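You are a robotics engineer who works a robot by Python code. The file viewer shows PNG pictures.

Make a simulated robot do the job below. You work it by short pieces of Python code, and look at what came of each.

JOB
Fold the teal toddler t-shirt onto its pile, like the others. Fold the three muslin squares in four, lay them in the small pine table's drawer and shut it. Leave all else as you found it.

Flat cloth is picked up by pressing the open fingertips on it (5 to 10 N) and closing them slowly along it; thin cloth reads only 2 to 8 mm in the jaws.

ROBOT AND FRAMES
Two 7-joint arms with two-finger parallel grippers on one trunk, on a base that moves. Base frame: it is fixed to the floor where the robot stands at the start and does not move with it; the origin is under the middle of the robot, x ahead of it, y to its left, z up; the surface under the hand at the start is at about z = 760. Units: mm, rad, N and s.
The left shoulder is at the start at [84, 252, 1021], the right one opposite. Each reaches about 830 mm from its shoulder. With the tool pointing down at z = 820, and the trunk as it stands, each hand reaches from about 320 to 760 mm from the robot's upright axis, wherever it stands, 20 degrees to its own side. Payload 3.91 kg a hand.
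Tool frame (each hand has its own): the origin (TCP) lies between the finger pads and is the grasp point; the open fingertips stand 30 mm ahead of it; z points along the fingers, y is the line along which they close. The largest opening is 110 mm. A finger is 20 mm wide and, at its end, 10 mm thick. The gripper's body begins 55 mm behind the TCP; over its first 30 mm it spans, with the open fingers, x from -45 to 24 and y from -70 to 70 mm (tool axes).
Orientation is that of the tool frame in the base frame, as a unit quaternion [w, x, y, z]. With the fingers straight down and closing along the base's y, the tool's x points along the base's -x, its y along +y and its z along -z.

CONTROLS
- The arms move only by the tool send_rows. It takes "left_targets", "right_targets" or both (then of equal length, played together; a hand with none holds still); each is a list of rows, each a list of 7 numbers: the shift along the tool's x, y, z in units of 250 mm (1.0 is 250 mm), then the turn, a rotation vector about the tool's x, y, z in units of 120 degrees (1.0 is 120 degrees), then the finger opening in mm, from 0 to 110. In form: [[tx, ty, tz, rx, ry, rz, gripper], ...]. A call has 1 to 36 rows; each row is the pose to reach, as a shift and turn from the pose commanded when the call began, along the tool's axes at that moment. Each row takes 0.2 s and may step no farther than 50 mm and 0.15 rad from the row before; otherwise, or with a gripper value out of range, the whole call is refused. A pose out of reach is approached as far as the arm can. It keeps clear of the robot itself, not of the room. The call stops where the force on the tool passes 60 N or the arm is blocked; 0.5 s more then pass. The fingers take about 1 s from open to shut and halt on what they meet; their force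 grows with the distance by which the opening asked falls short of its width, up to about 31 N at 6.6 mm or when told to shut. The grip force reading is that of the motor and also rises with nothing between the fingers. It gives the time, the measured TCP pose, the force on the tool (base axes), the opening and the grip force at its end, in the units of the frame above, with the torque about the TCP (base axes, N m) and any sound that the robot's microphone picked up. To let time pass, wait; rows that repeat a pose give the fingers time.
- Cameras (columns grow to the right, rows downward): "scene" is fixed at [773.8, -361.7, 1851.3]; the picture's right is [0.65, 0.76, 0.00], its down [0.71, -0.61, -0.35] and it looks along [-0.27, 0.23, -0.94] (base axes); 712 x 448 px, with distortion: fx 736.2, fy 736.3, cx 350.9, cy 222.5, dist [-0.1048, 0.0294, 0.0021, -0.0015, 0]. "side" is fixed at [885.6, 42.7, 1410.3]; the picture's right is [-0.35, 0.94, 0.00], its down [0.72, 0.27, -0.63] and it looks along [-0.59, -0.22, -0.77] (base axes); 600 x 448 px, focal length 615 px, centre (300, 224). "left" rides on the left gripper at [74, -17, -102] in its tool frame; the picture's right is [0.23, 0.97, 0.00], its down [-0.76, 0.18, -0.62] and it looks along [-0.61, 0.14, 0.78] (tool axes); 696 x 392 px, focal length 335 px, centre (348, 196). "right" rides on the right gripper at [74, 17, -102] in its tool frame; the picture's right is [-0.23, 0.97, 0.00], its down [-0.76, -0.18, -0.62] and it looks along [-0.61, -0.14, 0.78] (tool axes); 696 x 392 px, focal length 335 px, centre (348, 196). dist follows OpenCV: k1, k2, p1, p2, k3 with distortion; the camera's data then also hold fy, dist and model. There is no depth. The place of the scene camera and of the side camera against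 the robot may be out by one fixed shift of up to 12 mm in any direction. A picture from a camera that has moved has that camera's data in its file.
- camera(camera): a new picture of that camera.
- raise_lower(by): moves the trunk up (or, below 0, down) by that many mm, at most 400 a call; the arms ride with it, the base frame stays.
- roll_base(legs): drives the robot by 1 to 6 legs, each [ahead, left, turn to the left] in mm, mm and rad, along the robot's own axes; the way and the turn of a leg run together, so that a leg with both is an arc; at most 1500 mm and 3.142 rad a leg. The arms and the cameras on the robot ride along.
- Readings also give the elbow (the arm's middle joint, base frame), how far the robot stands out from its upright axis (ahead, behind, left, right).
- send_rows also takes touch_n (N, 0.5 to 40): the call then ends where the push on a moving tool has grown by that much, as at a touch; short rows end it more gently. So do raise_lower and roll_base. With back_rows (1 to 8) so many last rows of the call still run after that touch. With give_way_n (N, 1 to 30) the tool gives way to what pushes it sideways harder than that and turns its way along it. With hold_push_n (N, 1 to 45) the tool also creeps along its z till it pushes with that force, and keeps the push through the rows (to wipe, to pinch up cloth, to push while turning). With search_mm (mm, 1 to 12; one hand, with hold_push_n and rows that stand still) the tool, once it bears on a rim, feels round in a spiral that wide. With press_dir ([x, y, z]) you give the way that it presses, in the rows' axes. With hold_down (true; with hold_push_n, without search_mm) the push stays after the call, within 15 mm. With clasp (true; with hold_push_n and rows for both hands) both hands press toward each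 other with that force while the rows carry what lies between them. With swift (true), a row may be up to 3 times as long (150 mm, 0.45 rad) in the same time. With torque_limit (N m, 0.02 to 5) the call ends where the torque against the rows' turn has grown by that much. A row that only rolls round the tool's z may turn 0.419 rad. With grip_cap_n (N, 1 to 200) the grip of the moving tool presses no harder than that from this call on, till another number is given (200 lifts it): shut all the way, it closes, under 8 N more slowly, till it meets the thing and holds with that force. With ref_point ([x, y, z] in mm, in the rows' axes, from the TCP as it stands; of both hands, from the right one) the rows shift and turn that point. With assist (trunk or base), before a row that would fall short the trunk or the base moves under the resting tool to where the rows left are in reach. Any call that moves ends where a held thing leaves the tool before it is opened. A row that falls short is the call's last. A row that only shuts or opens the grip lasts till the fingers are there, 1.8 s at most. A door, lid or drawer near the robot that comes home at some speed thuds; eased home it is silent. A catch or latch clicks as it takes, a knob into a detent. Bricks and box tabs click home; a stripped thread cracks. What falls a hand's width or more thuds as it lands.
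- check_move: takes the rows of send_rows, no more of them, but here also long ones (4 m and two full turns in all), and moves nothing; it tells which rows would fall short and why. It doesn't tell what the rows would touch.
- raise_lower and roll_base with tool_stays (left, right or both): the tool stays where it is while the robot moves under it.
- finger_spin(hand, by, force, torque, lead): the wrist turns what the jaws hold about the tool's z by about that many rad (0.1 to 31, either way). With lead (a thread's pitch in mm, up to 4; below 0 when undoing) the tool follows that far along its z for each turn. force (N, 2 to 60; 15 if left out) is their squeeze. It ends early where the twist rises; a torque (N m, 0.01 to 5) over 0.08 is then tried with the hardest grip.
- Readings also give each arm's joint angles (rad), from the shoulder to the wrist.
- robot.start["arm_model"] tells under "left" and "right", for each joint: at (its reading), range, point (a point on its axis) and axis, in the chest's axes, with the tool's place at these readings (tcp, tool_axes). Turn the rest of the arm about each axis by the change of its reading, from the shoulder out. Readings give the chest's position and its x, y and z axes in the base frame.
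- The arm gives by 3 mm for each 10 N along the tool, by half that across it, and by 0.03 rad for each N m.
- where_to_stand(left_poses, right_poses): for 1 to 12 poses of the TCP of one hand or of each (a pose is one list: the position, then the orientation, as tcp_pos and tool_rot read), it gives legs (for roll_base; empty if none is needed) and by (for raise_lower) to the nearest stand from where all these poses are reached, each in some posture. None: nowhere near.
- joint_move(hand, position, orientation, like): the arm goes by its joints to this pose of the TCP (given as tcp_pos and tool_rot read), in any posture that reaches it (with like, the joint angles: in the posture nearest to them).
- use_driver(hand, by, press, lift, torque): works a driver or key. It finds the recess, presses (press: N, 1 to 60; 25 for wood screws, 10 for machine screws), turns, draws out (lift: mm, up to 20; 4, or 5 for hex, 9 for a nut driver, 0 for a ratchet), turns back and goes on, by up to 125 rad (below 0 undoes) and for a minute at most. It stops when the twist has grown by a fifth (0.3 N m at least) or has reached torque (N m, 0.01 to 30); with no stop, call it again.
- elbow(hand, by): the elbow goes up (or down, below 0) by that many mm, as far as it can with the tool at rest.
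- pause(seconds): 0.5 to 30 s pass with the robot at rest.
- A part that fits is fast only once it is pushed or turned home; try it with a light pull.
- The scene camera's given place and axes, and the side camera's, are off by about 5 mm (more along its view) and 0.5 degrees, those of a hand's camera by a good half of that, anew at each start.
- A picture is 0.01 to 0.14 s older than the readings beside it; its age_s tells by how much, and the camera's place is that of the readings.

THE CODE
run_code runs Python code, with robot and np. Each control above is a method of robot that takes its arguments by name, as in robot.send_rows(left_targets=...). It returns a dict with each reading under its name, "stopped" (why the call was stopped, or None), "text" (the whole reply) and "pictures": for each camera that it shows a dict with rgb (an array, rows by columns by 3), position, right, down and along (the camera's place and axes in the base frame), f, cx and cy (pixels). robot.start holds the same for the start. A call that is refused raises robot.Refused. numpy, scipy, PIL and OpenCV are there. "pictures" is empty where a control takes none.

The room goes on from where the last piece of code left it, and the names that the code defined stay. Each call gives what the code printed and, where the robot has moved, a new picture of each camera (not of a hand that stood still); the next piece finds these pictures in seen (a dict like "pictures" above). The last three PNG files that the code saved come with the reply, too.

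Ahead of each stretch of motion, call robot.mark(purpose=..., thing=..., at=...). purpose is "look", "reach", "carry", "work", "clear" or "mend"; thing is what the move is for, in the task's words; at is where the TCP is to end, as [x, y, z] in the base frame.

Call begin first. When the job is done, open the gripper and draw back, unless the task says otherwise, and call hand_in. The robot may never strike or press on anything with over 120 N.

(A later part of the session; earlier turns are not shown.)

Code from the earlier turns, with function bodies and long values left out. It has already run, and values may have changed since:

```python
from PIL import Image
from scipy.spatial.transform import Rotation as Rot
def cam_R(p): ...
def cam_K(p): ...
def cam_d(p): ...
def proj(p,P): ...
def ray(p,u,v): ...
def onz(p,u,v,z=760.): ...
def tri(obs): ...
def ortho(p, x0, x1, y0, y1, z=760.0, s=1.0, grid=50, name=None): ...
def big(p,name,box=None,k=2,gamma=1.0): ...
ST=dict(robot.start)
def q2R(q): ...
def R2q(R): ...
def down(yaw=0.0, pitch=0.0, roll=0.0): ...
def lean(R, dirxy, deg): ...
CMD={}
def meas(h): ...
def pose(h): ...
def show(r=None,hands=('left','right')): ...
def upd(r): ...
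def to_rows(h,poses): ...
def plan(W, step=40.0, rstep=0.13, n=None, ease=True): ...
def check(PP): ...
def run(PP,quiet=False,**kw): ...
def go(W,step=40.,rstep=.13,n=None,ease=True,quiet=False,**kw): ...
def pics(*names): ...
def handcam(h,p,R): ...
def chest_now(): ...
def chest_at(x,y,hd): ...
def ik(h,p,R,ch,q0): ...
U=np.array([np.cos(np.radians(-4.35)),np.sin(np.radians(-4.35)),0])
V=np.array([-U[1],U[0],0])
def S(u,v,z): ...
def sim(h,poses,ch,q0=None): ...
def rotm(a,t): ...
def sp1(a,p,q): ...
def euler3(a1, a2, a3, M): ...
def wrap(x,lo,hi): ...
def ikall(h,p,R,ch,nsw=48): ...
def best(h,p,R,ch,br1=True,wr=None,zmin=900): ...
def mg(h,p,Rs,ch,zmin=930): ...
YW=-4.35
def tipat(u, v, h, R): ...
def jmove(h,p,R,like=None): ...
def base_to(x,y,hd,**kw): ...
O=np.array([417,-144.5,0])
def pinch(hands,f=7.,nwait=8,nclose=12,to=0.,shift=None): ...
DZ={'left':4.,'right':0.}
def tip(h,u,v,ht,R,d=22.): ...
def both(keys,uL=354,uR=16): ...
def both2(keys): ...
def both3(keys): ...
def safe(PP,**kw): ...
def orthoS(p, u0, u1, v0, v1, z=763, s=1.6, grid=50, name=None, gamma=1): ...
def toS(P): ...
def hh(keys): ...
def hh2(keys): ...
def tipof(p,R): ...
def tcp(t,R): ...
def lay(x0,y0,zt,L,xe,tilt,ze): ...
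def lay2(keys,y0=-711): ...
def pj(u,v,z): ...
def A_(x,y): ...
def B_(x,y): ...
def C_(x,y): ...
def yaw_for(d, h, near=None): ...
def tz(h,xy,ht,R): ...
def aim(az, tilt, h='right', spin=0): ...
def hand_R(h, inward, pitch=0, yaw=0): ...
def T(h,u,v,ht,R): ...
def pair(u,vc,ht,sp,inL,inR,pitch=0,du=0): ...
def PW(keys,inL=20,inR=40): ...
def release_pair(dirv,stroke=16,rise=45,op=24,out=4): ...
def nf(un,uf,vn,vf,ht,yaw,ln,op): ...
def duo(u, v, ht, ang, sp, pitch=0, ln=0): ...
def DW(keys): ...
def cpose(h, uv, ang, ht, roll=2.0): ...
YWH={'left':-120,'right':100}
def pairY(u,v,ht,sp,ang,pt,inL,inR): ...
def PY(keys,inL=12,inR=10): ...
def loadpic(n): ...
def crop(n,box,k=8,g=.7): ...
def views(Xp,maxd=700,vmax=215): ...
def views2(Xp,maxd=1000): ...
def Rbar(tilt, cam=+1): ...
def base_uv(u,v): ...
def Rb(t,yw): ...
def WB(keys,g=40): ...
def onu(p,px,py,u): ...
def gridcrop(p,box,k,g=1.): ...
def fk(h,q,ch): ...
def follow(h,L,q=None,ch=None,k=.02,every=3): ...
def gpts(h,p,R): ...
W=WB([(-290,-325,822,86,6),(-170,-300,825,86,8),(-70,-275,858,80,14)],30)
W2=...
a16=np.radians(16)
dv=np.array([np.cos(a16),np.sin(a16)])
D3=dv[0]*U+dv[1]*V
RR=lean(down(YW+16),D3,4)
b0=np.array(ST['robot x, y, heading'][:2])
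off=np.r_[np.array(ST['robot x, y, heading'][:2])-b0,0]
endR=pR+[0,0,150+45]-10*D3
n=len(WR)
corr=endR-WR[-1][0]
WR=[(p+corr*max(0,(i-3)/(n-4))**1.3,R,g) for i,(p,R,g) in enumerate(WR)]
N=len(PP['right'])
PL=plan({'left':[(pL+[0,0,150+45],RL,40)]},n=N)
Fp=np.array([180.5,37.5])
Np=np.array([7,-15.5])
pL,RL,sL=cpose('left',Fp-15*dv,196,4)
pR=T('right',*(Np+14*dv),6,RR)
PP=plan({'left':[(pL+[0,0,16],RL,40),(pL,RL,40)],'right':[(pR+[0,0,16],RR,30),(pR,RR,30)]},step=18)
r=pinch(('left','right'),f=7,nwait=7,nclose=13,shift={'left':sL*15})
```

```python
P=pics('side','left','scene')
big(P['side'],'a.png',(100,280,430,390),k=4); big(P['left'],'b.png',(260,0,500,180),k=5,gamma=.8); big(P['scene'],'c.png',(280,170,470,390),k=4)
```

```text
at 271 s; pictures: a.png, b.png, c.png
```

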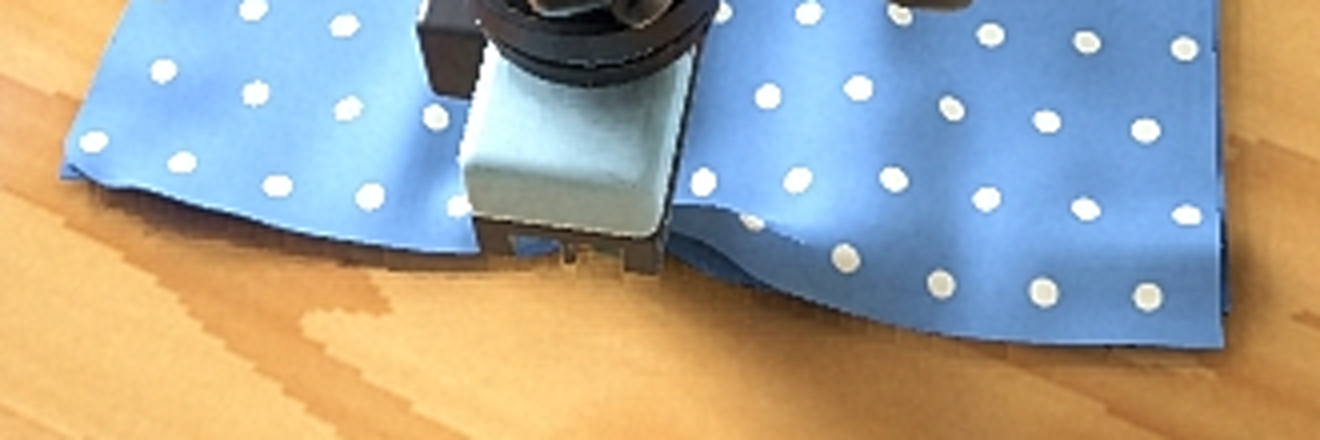

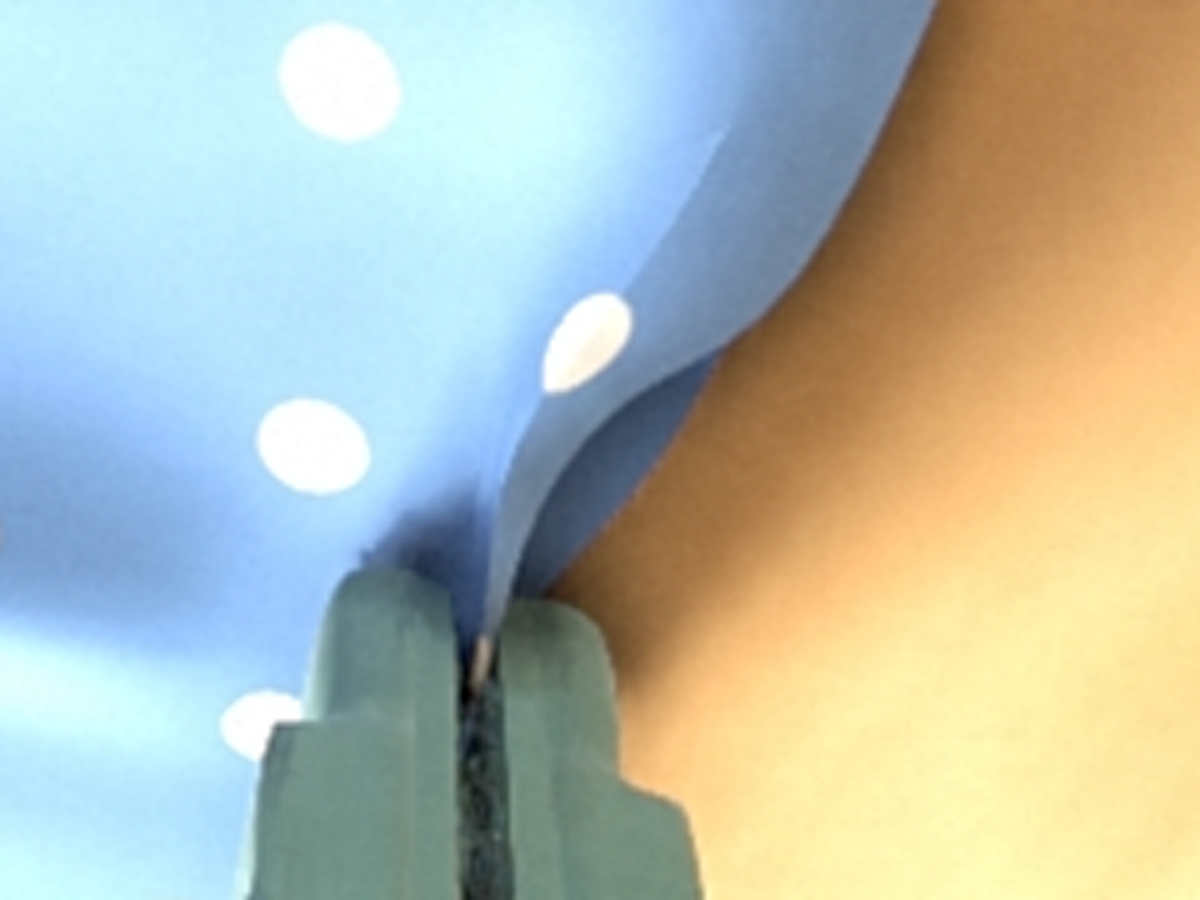

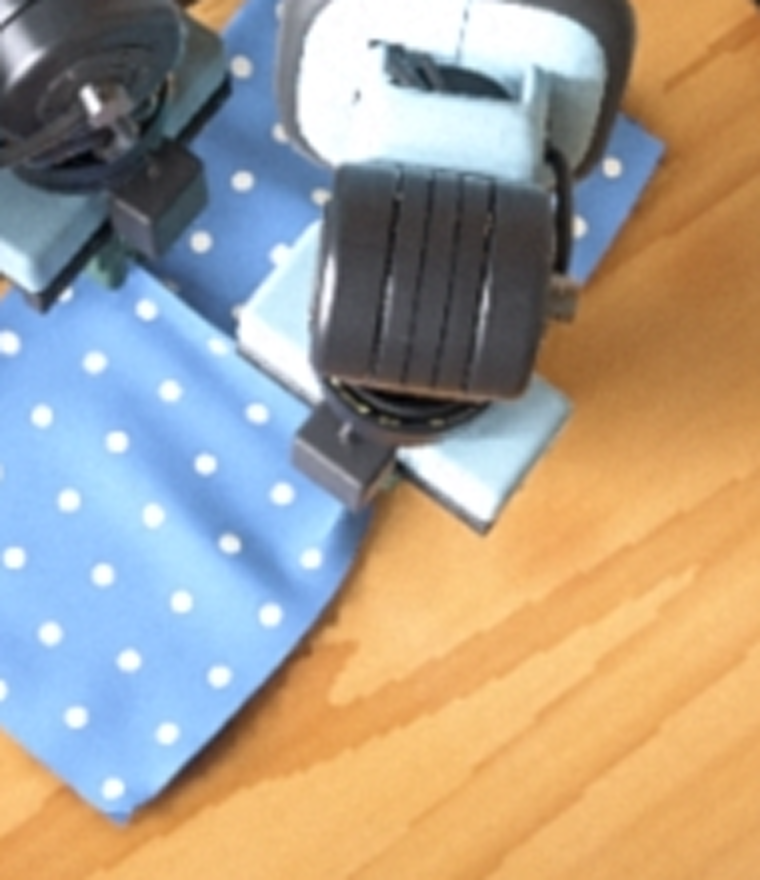

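```python
pl,Rl=meas('left'); pr,Rr=meas('right')
robot.mark(purpose='work',thing='blue muslin square',at=[float(x) for x in pr+[0,0,35]])
PP=plan({'left':[(pl+[0,0,35]+2*D3,Rl,0)],'right':[(pr+[0,0,35],Rr,0)]},step=12)
r=safe(PP)
P=pics('side','left','right'); big(P['side'],'a.png',(100,260,430,390),k=4)
```

```text
t 271.8 stopped: None base [-56.3, -164.2, -0.074] out [690.0, 320.0, 360.0, 320.0] chest [7.6, -168.0, 1034.1]
  left pos [573.5, -126.9, 825.2] z [-0.04 -0.01 -1.  ] y [ 0.98  0.2  -0.04] F [-2.3, -0.7, -0.2] w 2.3 g 30.7 elb [366.9, 86.1, 943.1] q [1.88, 0.16, -1.03, 1.1, 1.12, -1.87, -0.49]
  right pos [435.7, -156.6, 820.8] z [ 0.07  0.01 -1.  ] y [-0.2   0.98 -0.  ] F [2.5, 0.6, 0.0] w 2.9 g 30.9 elb [333.0, -451.1, 966.1] q [1.99, 0.11, -1.39, 1.58, 1.32, -1.71, 1.16]
   left joints allow a turn about the tool's z of: [2.443, -3.491] | right joints allow a turn about the tool's z of: [1.571, -3.491]
at 273 s; pictures: scene, right, left, side, a.png
```

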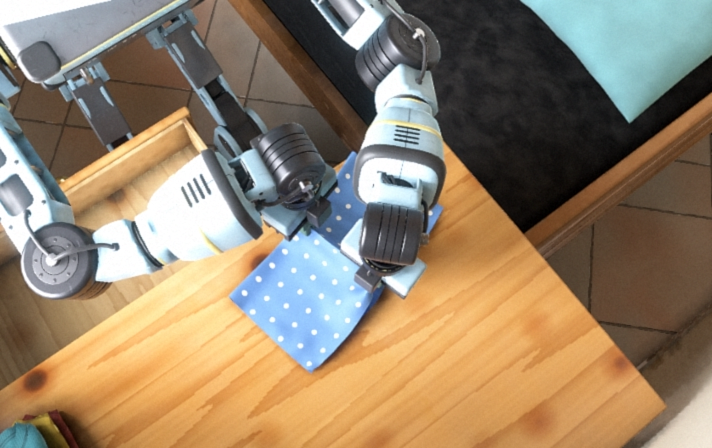

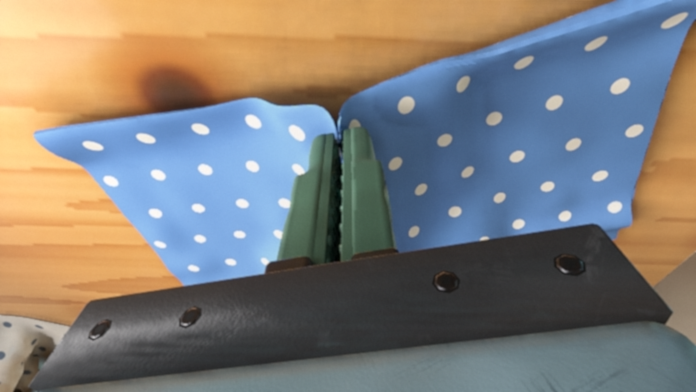

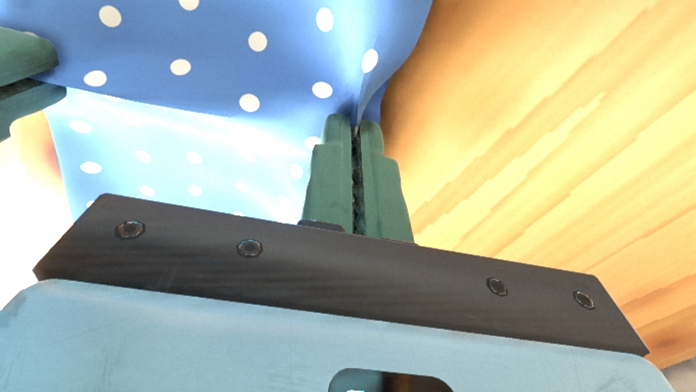

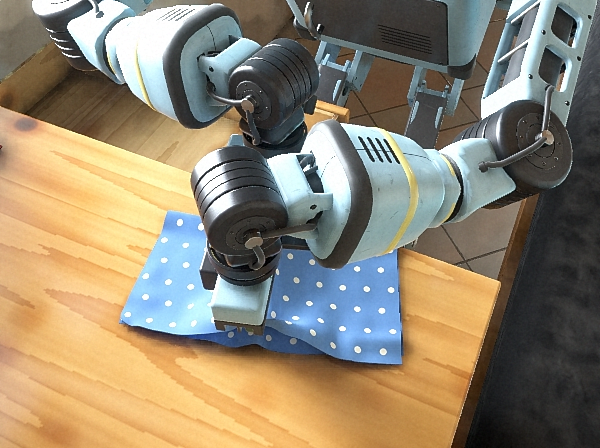

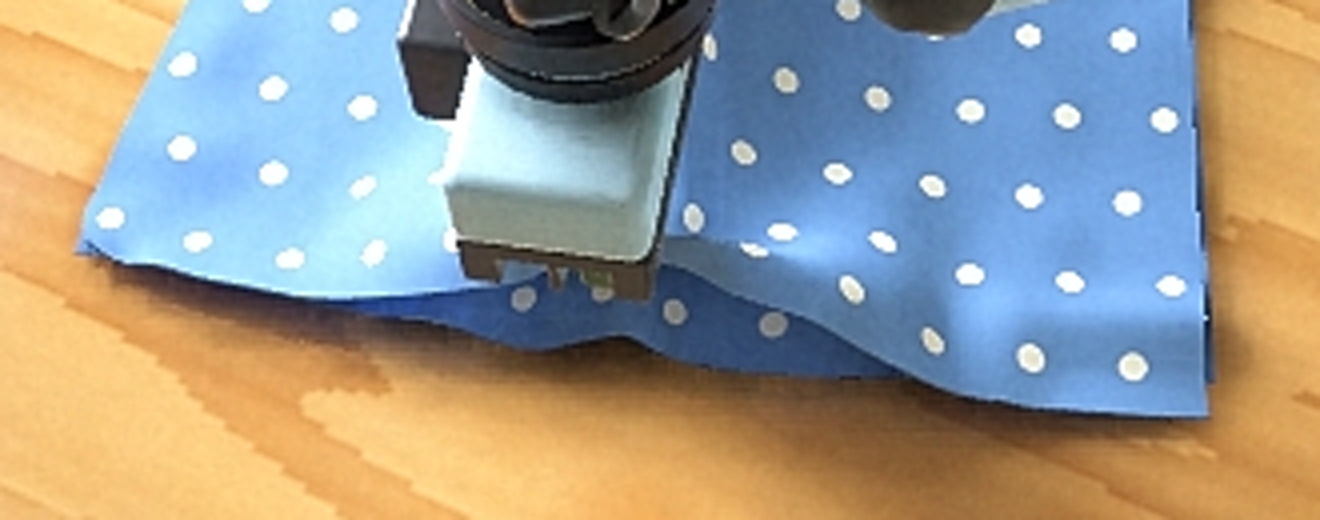

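```python
pl,Rl=meas('left'); pr,Rr=meas('right')
robot.mark(purpose='mend',thing='blue muslin square',at=[float(x) for x in pr+[0,0,32]])
PP=plan({'left':[(pl+[0,0,28]-2*D3,Rl,0)],'right':[(pr+[0,0,34],Rr,0)]},step=12)
r=safe(PP)
P=pics('side','left','right'); big(P['side'],'a.png',(100,260,430,390),k=4)
```

```text
t 275.2 stopped: None base [-56.3, -164.2, -0.074] out [690.0, 320.0, 360.0, 320.0] chest [7.4, -168.0, 1034.7]
  left pos [571.4, -126.9, 853.5] z [-0.04 -0.01 -1.  ] y [ 0.98  0.2  -0.04] F [-1.0, -0.6, -0.2] w 2.3 g 30.6 elb [372.1, 91.2, 966.9] q [1.96, 0.18, -1.09, 1.11, 1.22, -1.87, -0.46]
  right pos [435.3, -156.8, 851.6] z [ 0.07  0.01 -1.  ] y [-0.2   0.98 -0.  ] F [1.1, 0.3, 0.1] w 2.9 g 31.0 elb [336.0, -449.1, 982.1] q [2.03, 0.1, -1.35, 1.58, 1.36, -1.75, 1.16]
   left joints allow a turn about the tool's z of: [2.443, -3.491] | right joints allow a turn about the tool's z of: [1.745, -3.491]
at 276 s; pictures: scene, right, left, side, a.png
```

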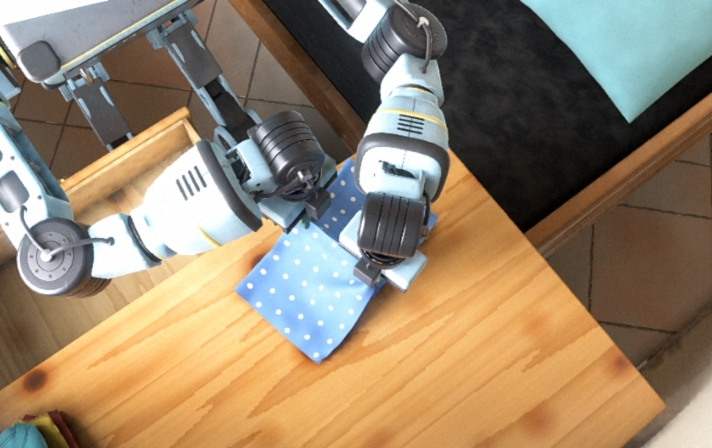

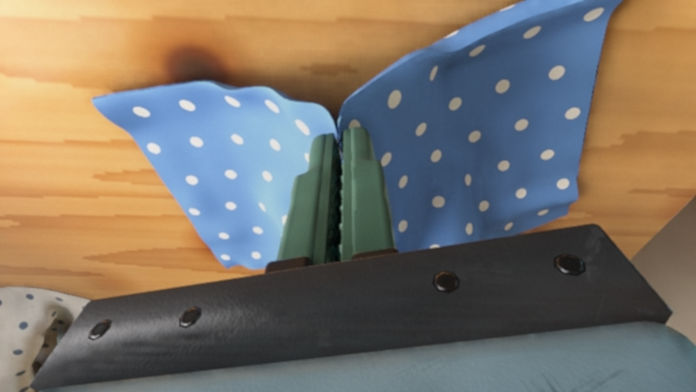

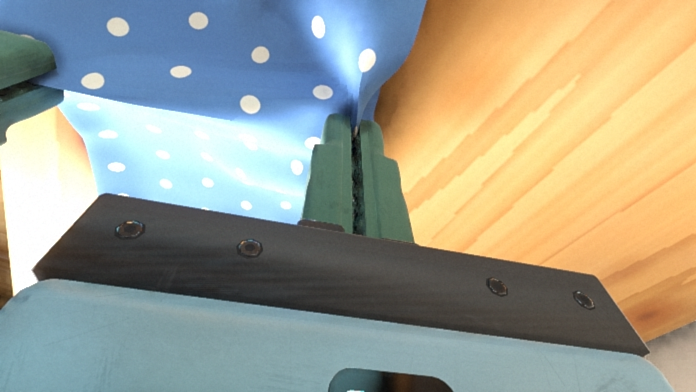

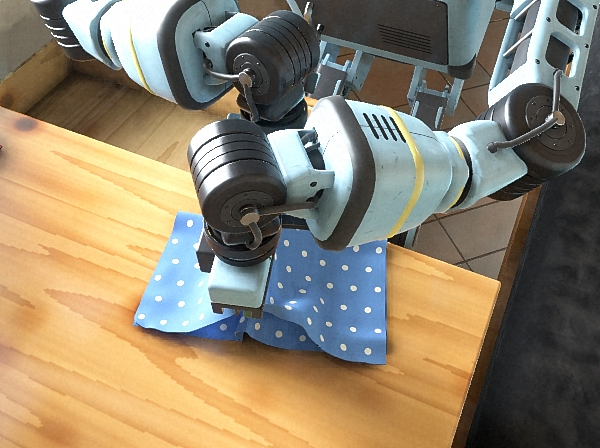

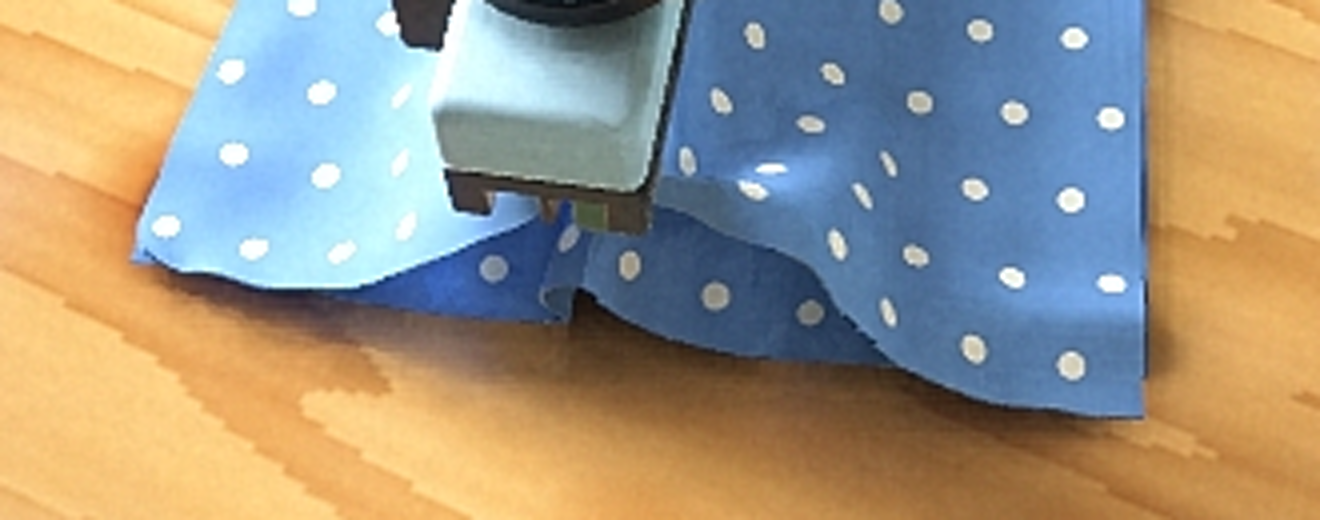

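```python
foot=toS(onz(P['side'],242.5,340.5,762)); print('ridge foot (side cam)',foot.round(1))
pl,Rl=meas('left'); tl=tipof(pl,Rl)
RF=down(YW-180+16)
robot.mark(purpose='mend',thing='blue muslin square',at=[float(x) for x in T('left',158,31,45,RF)])
Rm=down(YW-120)
PP=plan({'left':[(pl+[0,0,-16]-1*D3,Rl,0),(pl+[0,0,-18]+8*D3,Rl,22),(pl+[0,0,-10]+22*D3,Rl,30),(pl+[0,0,-2]+22*D3,Rm,44),(T('left',160,31,50,RF),RF,50)]},step=8,rstep=.14)
print(len(PP['left'])); r=safe(PP)
P=pics('side','left','right'); big(P['side'],'a.png',(100,260,430,390),k=4); big(P['left'],'b.png',k=2,gamma=1.3)
```

```text
ridge foot (side cam) [160.2  12.2 762. ]
19
t 280.4 stopped: None base [-56.3, -164.2, -0.074] out [720.0, 320.0, 370.0, 320.0] chest [7.7, -168.2, 1034.2]
  left pos [578.6, -125.3, 843.6] z [ 0.01  0.   -1.  ] y [ 0.2  -0.98 -0.  ] F [0.0, -0.1, -0.1] w 51.1 g 0.0 elb [374.0, 101.1, 983.9] q [2.03, 0.22, -1.26, 1.12, 1.31, -1.76, -2.0]
   left joints allow a turn about the tool's z of: [0.873, -5.061]
at 280 s; pictures: scene, left, side, a.png, b.png
```

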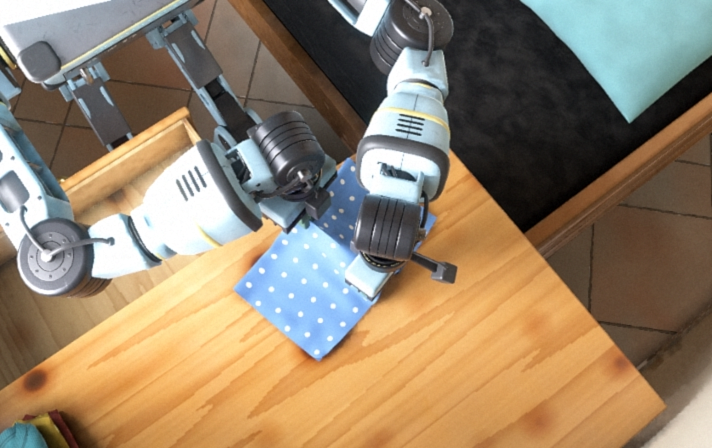

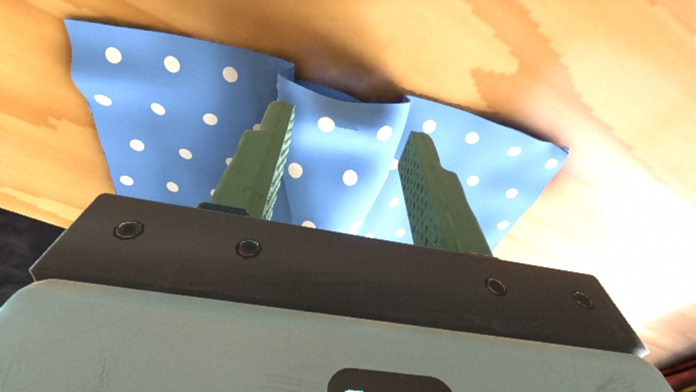

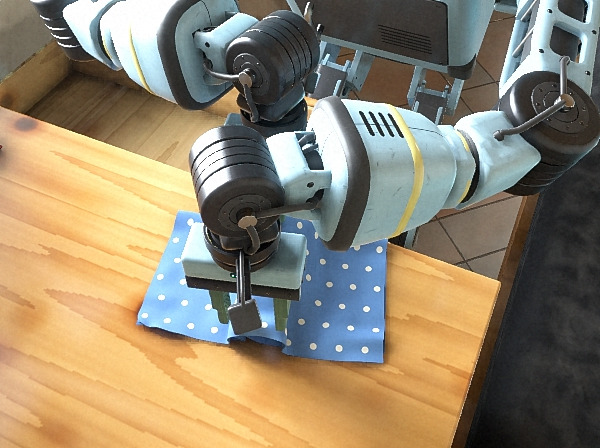

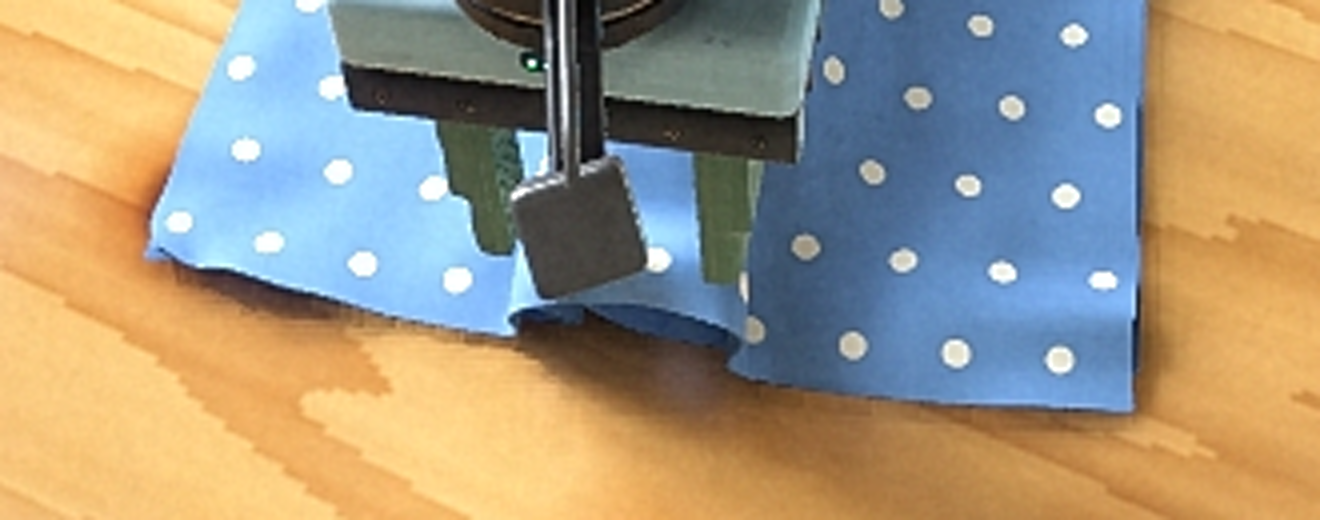

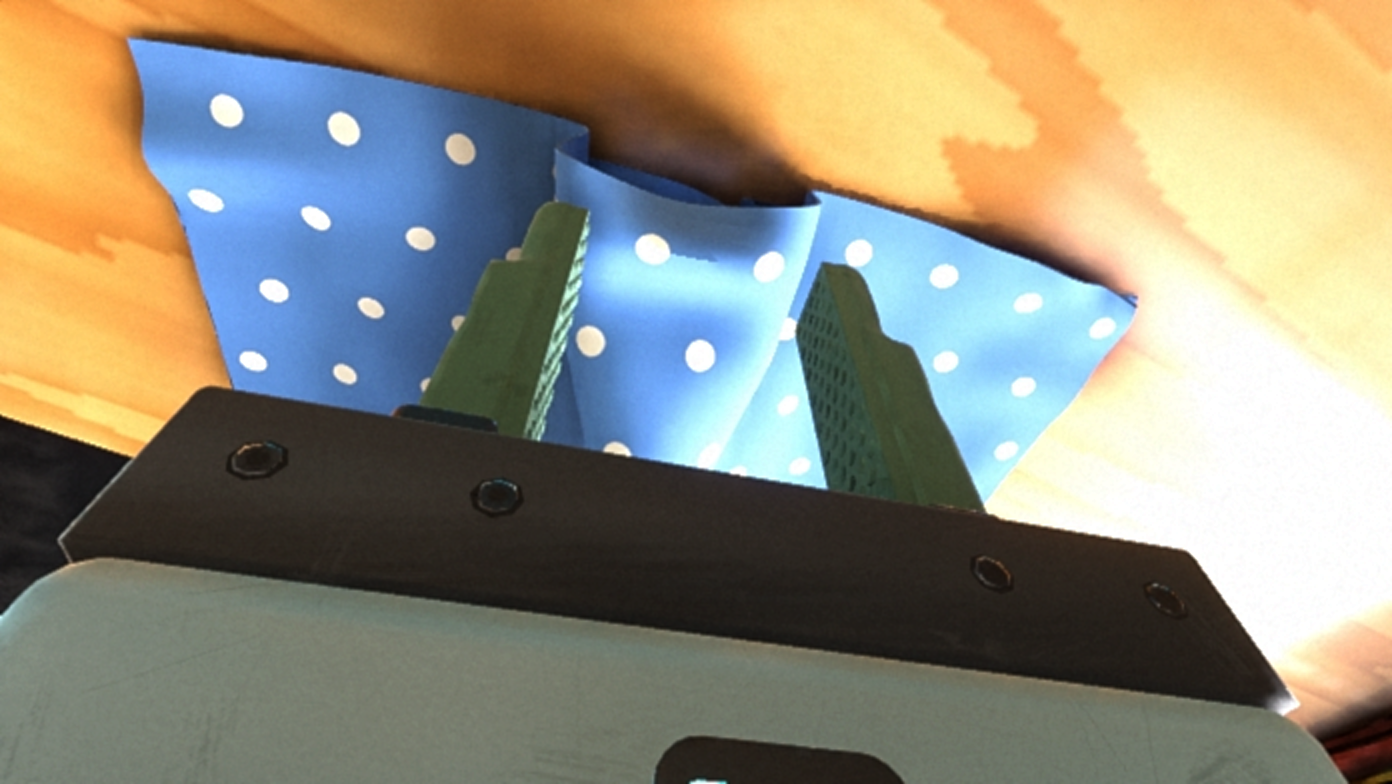

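```python
Lc=P['left']; sd=P['side']
E3=-dv[1]*U+dv[0]*V
def de(X): s=toS(X); return np.array([s[0]*dv[0]+s[1]*dv[1],-s[0]*dv[1]+s[1]*dv[0],s[2]]).round(1)
print('left cam feet',de(onz(Lc,294,65,767)),de(onz(Lc,407,95,767)),'ends',de(onz(Lc,64,19,767)),de(onz(Lc,569,149,767)))
print('side feet',de(onz(sd,100+732/4,260+370/4,763)),de(onz(sd,100+515/4,260+335/4,763)),'ends',de(onz(sd,100+1135/4,260+410/4,763)),de(onz(sd,100+148/4,260+260/4,763)))
print('bottom ridge foot side',de(onz(sd,242.5,340.5,762)))
print('left tip',de(tipof(*meas('left'))),'right tip',de(tipof(*meas('right'))))
X,e=tri([(Lc,326,124),(sd,100+655/4,260+260/4)]); print('dot on arch',de(X),e)
X,e=tri([(Lc,230,74),(sd,100+852/4,260+346/4)]); print('dot flat',de(X),e)
```

```text
left cam feet [175.6  18.1 767. ] [173.6 -44.9 767. ] ends [171.9 129.6 767. ] [ 163.7 -153.5  767. ]
side feet [166.   17.6 763. ] [164.6 -47.3 763. ] ends [160.8 134.1 763. ] [ 156.9 -161.6  763. ]
bottom ridge foot side [157.4 -32.4 762. ]
left tip [162.3 -13.7 813.6] right tip [ 17.4 -15.8 821.6]
dot on arch [ 1.806e+02 -3.000e-01  8.421e+02] [array([-4.7,  5.8]), array([-1.5,  2. ])]
dot flat [162.5  50.5 774.1] [array([-3.2,  5.9]), array([-1.4,  2.8])]
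at 280 s; pictures: none, as the robot has not moved
```

```python
def DE(d,e,z): return O+d*D3+e*E3+np.array([0,0,z-O[2]])
print(toS(DE(152,-13.5,798)))
robot.mark(purpose='mend',thing='blue muslin square',at=[float(x) for x in DE(152,-13.5,798)])
PP=plan({'left':[(DE(158,-13.5,842),RF,84),(DE(153,-13.5,825),RF,86),(DE(152,-13.5,798),RF,86)]},step=10,n=7)
pe=DE(152,-13.5,798)
PP['left']+= [(pe,RF,g) for g in(78,68,58,48,38,28,19,10,0,0)]
r=safe(PP)
P=pics('side','left'); big(P['side'],'a.png',(100,260,430,390),k=4); big(P['left'],'b.png',(160,0,540,200),k=3,gamma=.9)
```

```text
[149.83288209  28.91984519 798.        ]
t 290.6 stopped: None base [-56.3, -164.2, -0.074] out [720.0, 320.0, 380.0, 320.0] chest [7.5, -168.0, 1033.5]
  left pos [569.1, -125.8, 798.8] z [ 0. -0. -1.] y [ 0.2  -0.98  0.  ] F [-0.1, 0.4, 2.6] w 4.4 g 24.3 elb [370.1, 109.0, 960.7] q [1.96, 0.24, -1.3, 1.17, 1.3, -1.69, -1.98]
   left joints allow a turn about the tool's z of: [1.047, -5.061]
at 291 s; pictures: scene, left, side, a.png, b.png
```

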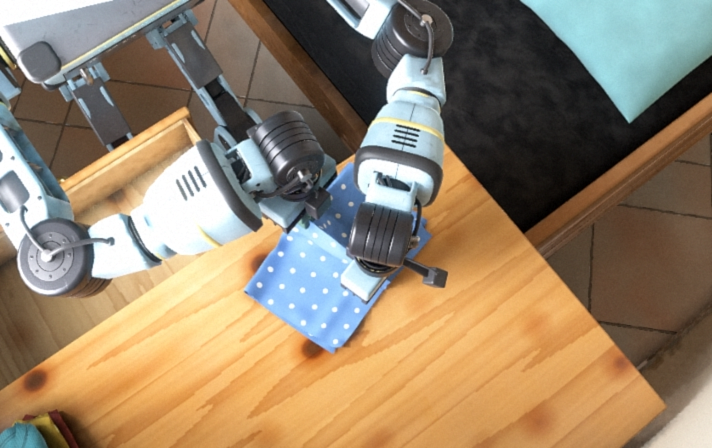

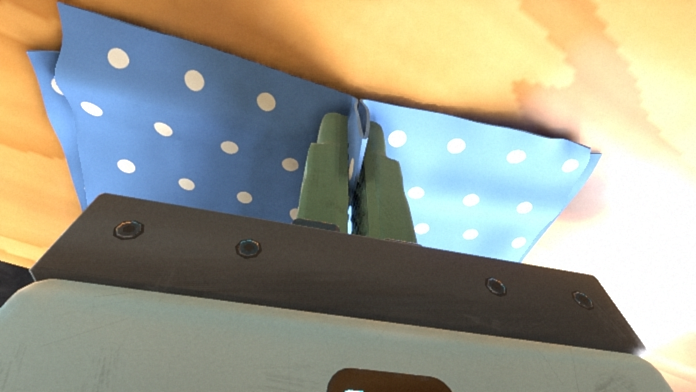

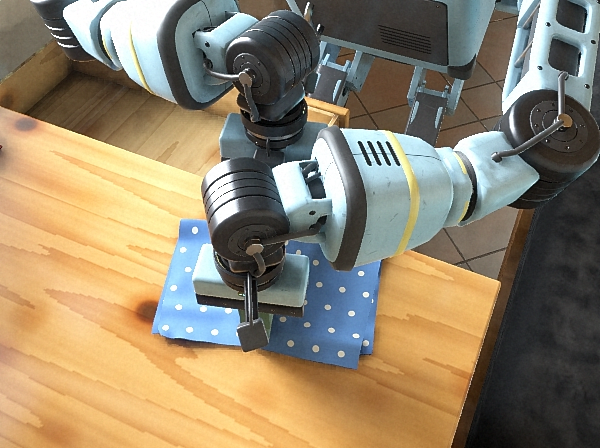

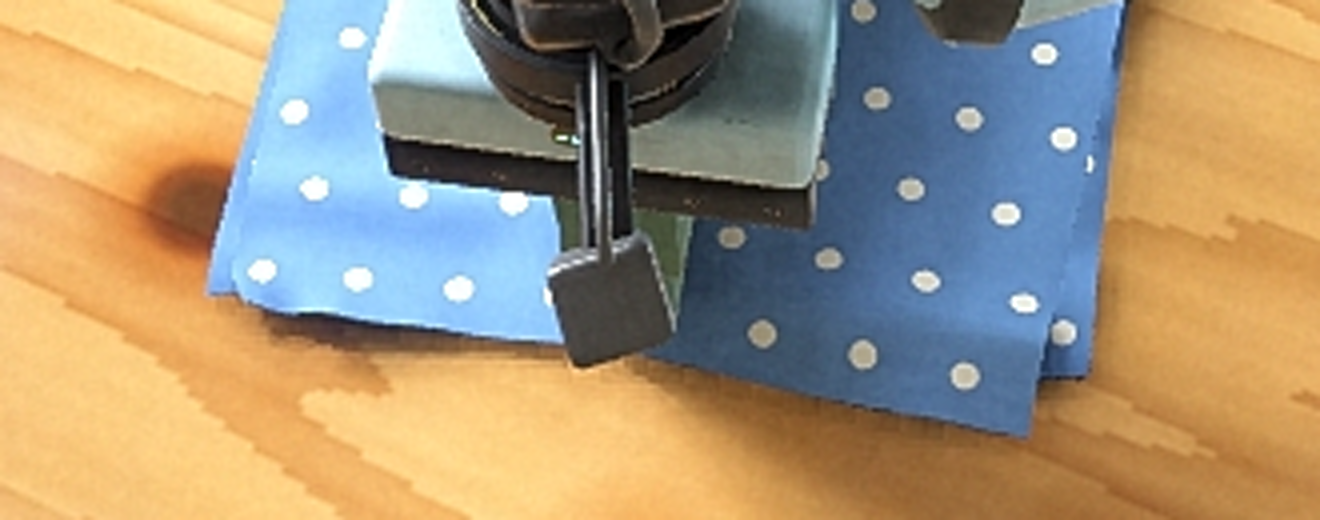

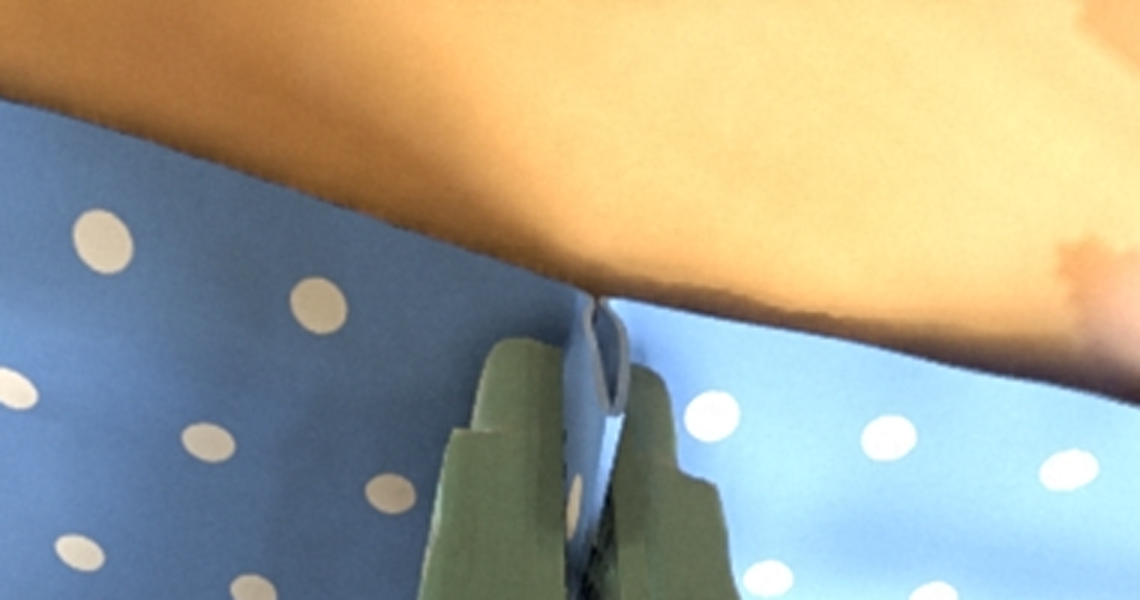

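```python
def trio(u,v,zr,ang,sp,dzl=-55,dul=0,pl=0,pr=0,lnr=0,gl=0,gr=0):
    # zr: right fingertip height; left is dzl off; ang 0: left hand far, 90: left hand on the left; pitch>0: fingers ahead at ang=90
    Y=Rot.from_euler('z',ang,degrees=True); d=Y.apply(U); n=Y.apply(-V); c=S(u,v,zr)
    RF=lean(Y*down(YW-180),n,pl); RN=lean(Y*lean(down(YW),U,lnr),n,pr)
    return (tcp(c+d*sp/2+n*dul+[0,0,DZ['left']+dzl],RF),RF,gl),(tcp(c-d*sp/2,RN),RN,gr)
def TW(L): return {'left':[a for a,b in L],'right':[b for a,b in L]}
tl=toS(tipof(*meas('left'))); tr=toS(tipof(*meas('right'))); c=(tl+tr)/2; print(tl,tr,np.linalg.norm((tl-tr)[:2]))
robot.mark(purpose='work',thing='blue muslin square',at=[float(x) for x in S(43,-143,980)])
PP=plan(TW([trio(c[0],c[1],870,16,136,lnr=4),trio(c[0]-4,c[1]-3,925,18,138,lnr=3),trio(68,-25,952,45,138),trio(43,-75,955,90,138)]),step=20,rstep=.11)
print(len(PP['left'])); r=safe(PP)
if r is not None and r['stopped'] is None and r['left_width']>3 and r['right_width']>2:
    robot.mark(purpose='carry',thing='blue muslin square',at=[float(x) for x in S(-72,-239,985)])
    base_to(*base_uv(-590,-150),YW); print(toS(tipof(*meas('left'))),toS(tipof(*meas('right'))))
```

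```text
[150.31309764  30.13426339 768.80011997] [ 20.96715748 -10.41414755 821.66964199] 135.55274200095337
20
t 295.4 stopped: None base [-56.3, -164.2, -0.074] out [570.0, 320.0, 390.0, 430.0] chest [7.0, -168.0, 1036.1]
  left pos [459.5, -153.2, 933.2] z [ 0.01 -0.   -1.  ] y [ 1.   -0.08  0.01] F [0.1, -0.6, -0.2] w 4.4 g 24.3 elb [369.1, 137.0, 1067.1] q [2.29, 0.33, -1.43, 1.61, 1.69, -1.74, -0.28]
  right pos [449.7, -291.5, 981.4] z [-0.01  0.   -1.  ] y [-1.    0.08  0.01] F [0.4, 0.7, -0.1] w 2.9 g 31.0 elb [301.9, -553.1, 1100.8] q [2.4, 0.43, -1.44, 1.61, 1.8, -1.78, -0.34]
   left joints allow a turn about the tool's z of: [2.618, -3.316] | right joints allow a turn about the tool's z of: [2.443, -2.618]
t 297.5 stopped: None base [-185.5, -247.6, -0.075] out [570.0, 320.0, 390.0, 430.0] chest [-120.5, -251.8, 1036.1]
  left pos [331.5, -238.6, 933.6] z [ 0.01 -0.   -1.  ] y [ 1.   -0.07  0.01] F [0.0, -0.7, -0.2] w 4.4 g 24.8 elb [242.9, 52.8, 1067.2] q [2.29, 0.33, -1.43, 1.61, 1.69, -1.74, -0.27]
  right pos [321.0, -376.7, 981.5] z [-0.  0. -1.] y [-1.    0.08  0.  ] F [0.4, 0.7, -0.3] w 2.9 g 31.2 elb [172.9, -638.0, 1100.8] q [2.4, 0.43, -1.44, 1.62, 1.8, -1.78, -0.34]
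[ -77.90268407 -100.34825936  903.60078023] [ -78.19916205 -238.73081973  951.50024002]
at 298 s; pictures: scene, right, left, side
```

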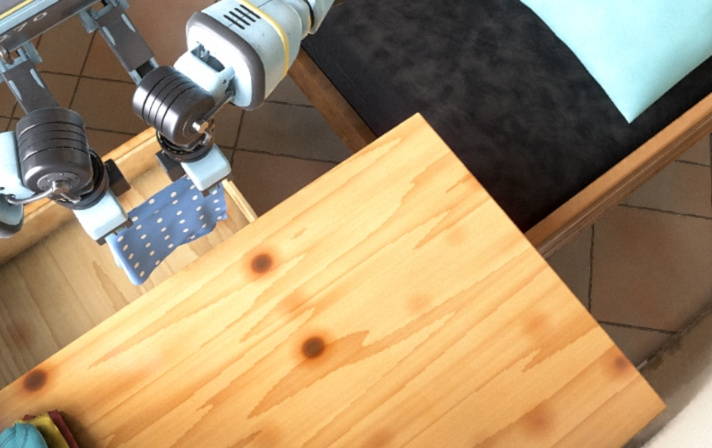

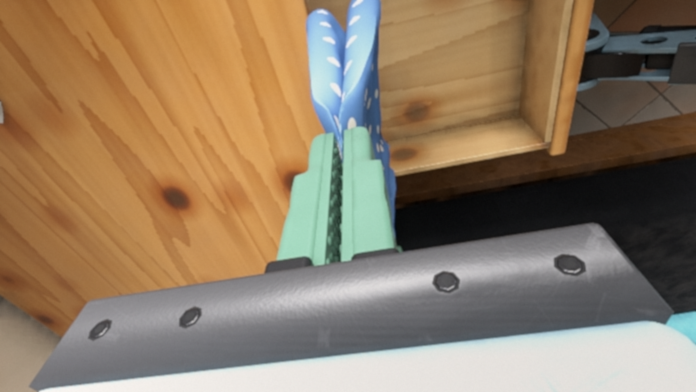

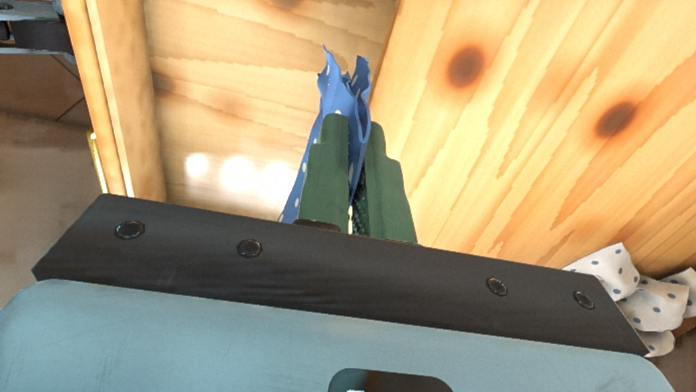

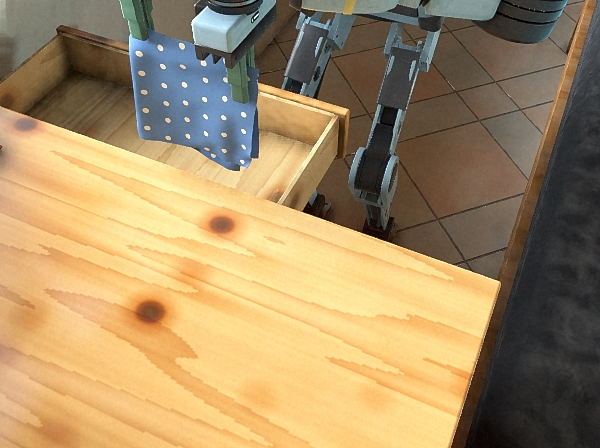

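```python
P=pics('scene','side','left','right')
Image.fromarray(gridcrop(P['scene'],(80,140,280,310),6)).save('a.png'); Image.fromarray(gridcrop(P['side'],(100,0,300,200),5)).save('b.png')
Image.fromarray(np.hstack([gridcrop(P['left'],(260,20,420,200),4,.8),gridcrop(P['right'],(270,0,430,180),4,.8)])).save('c.png')
```

```text
at 299 s; pictures: a.png, b.png, c.png
```

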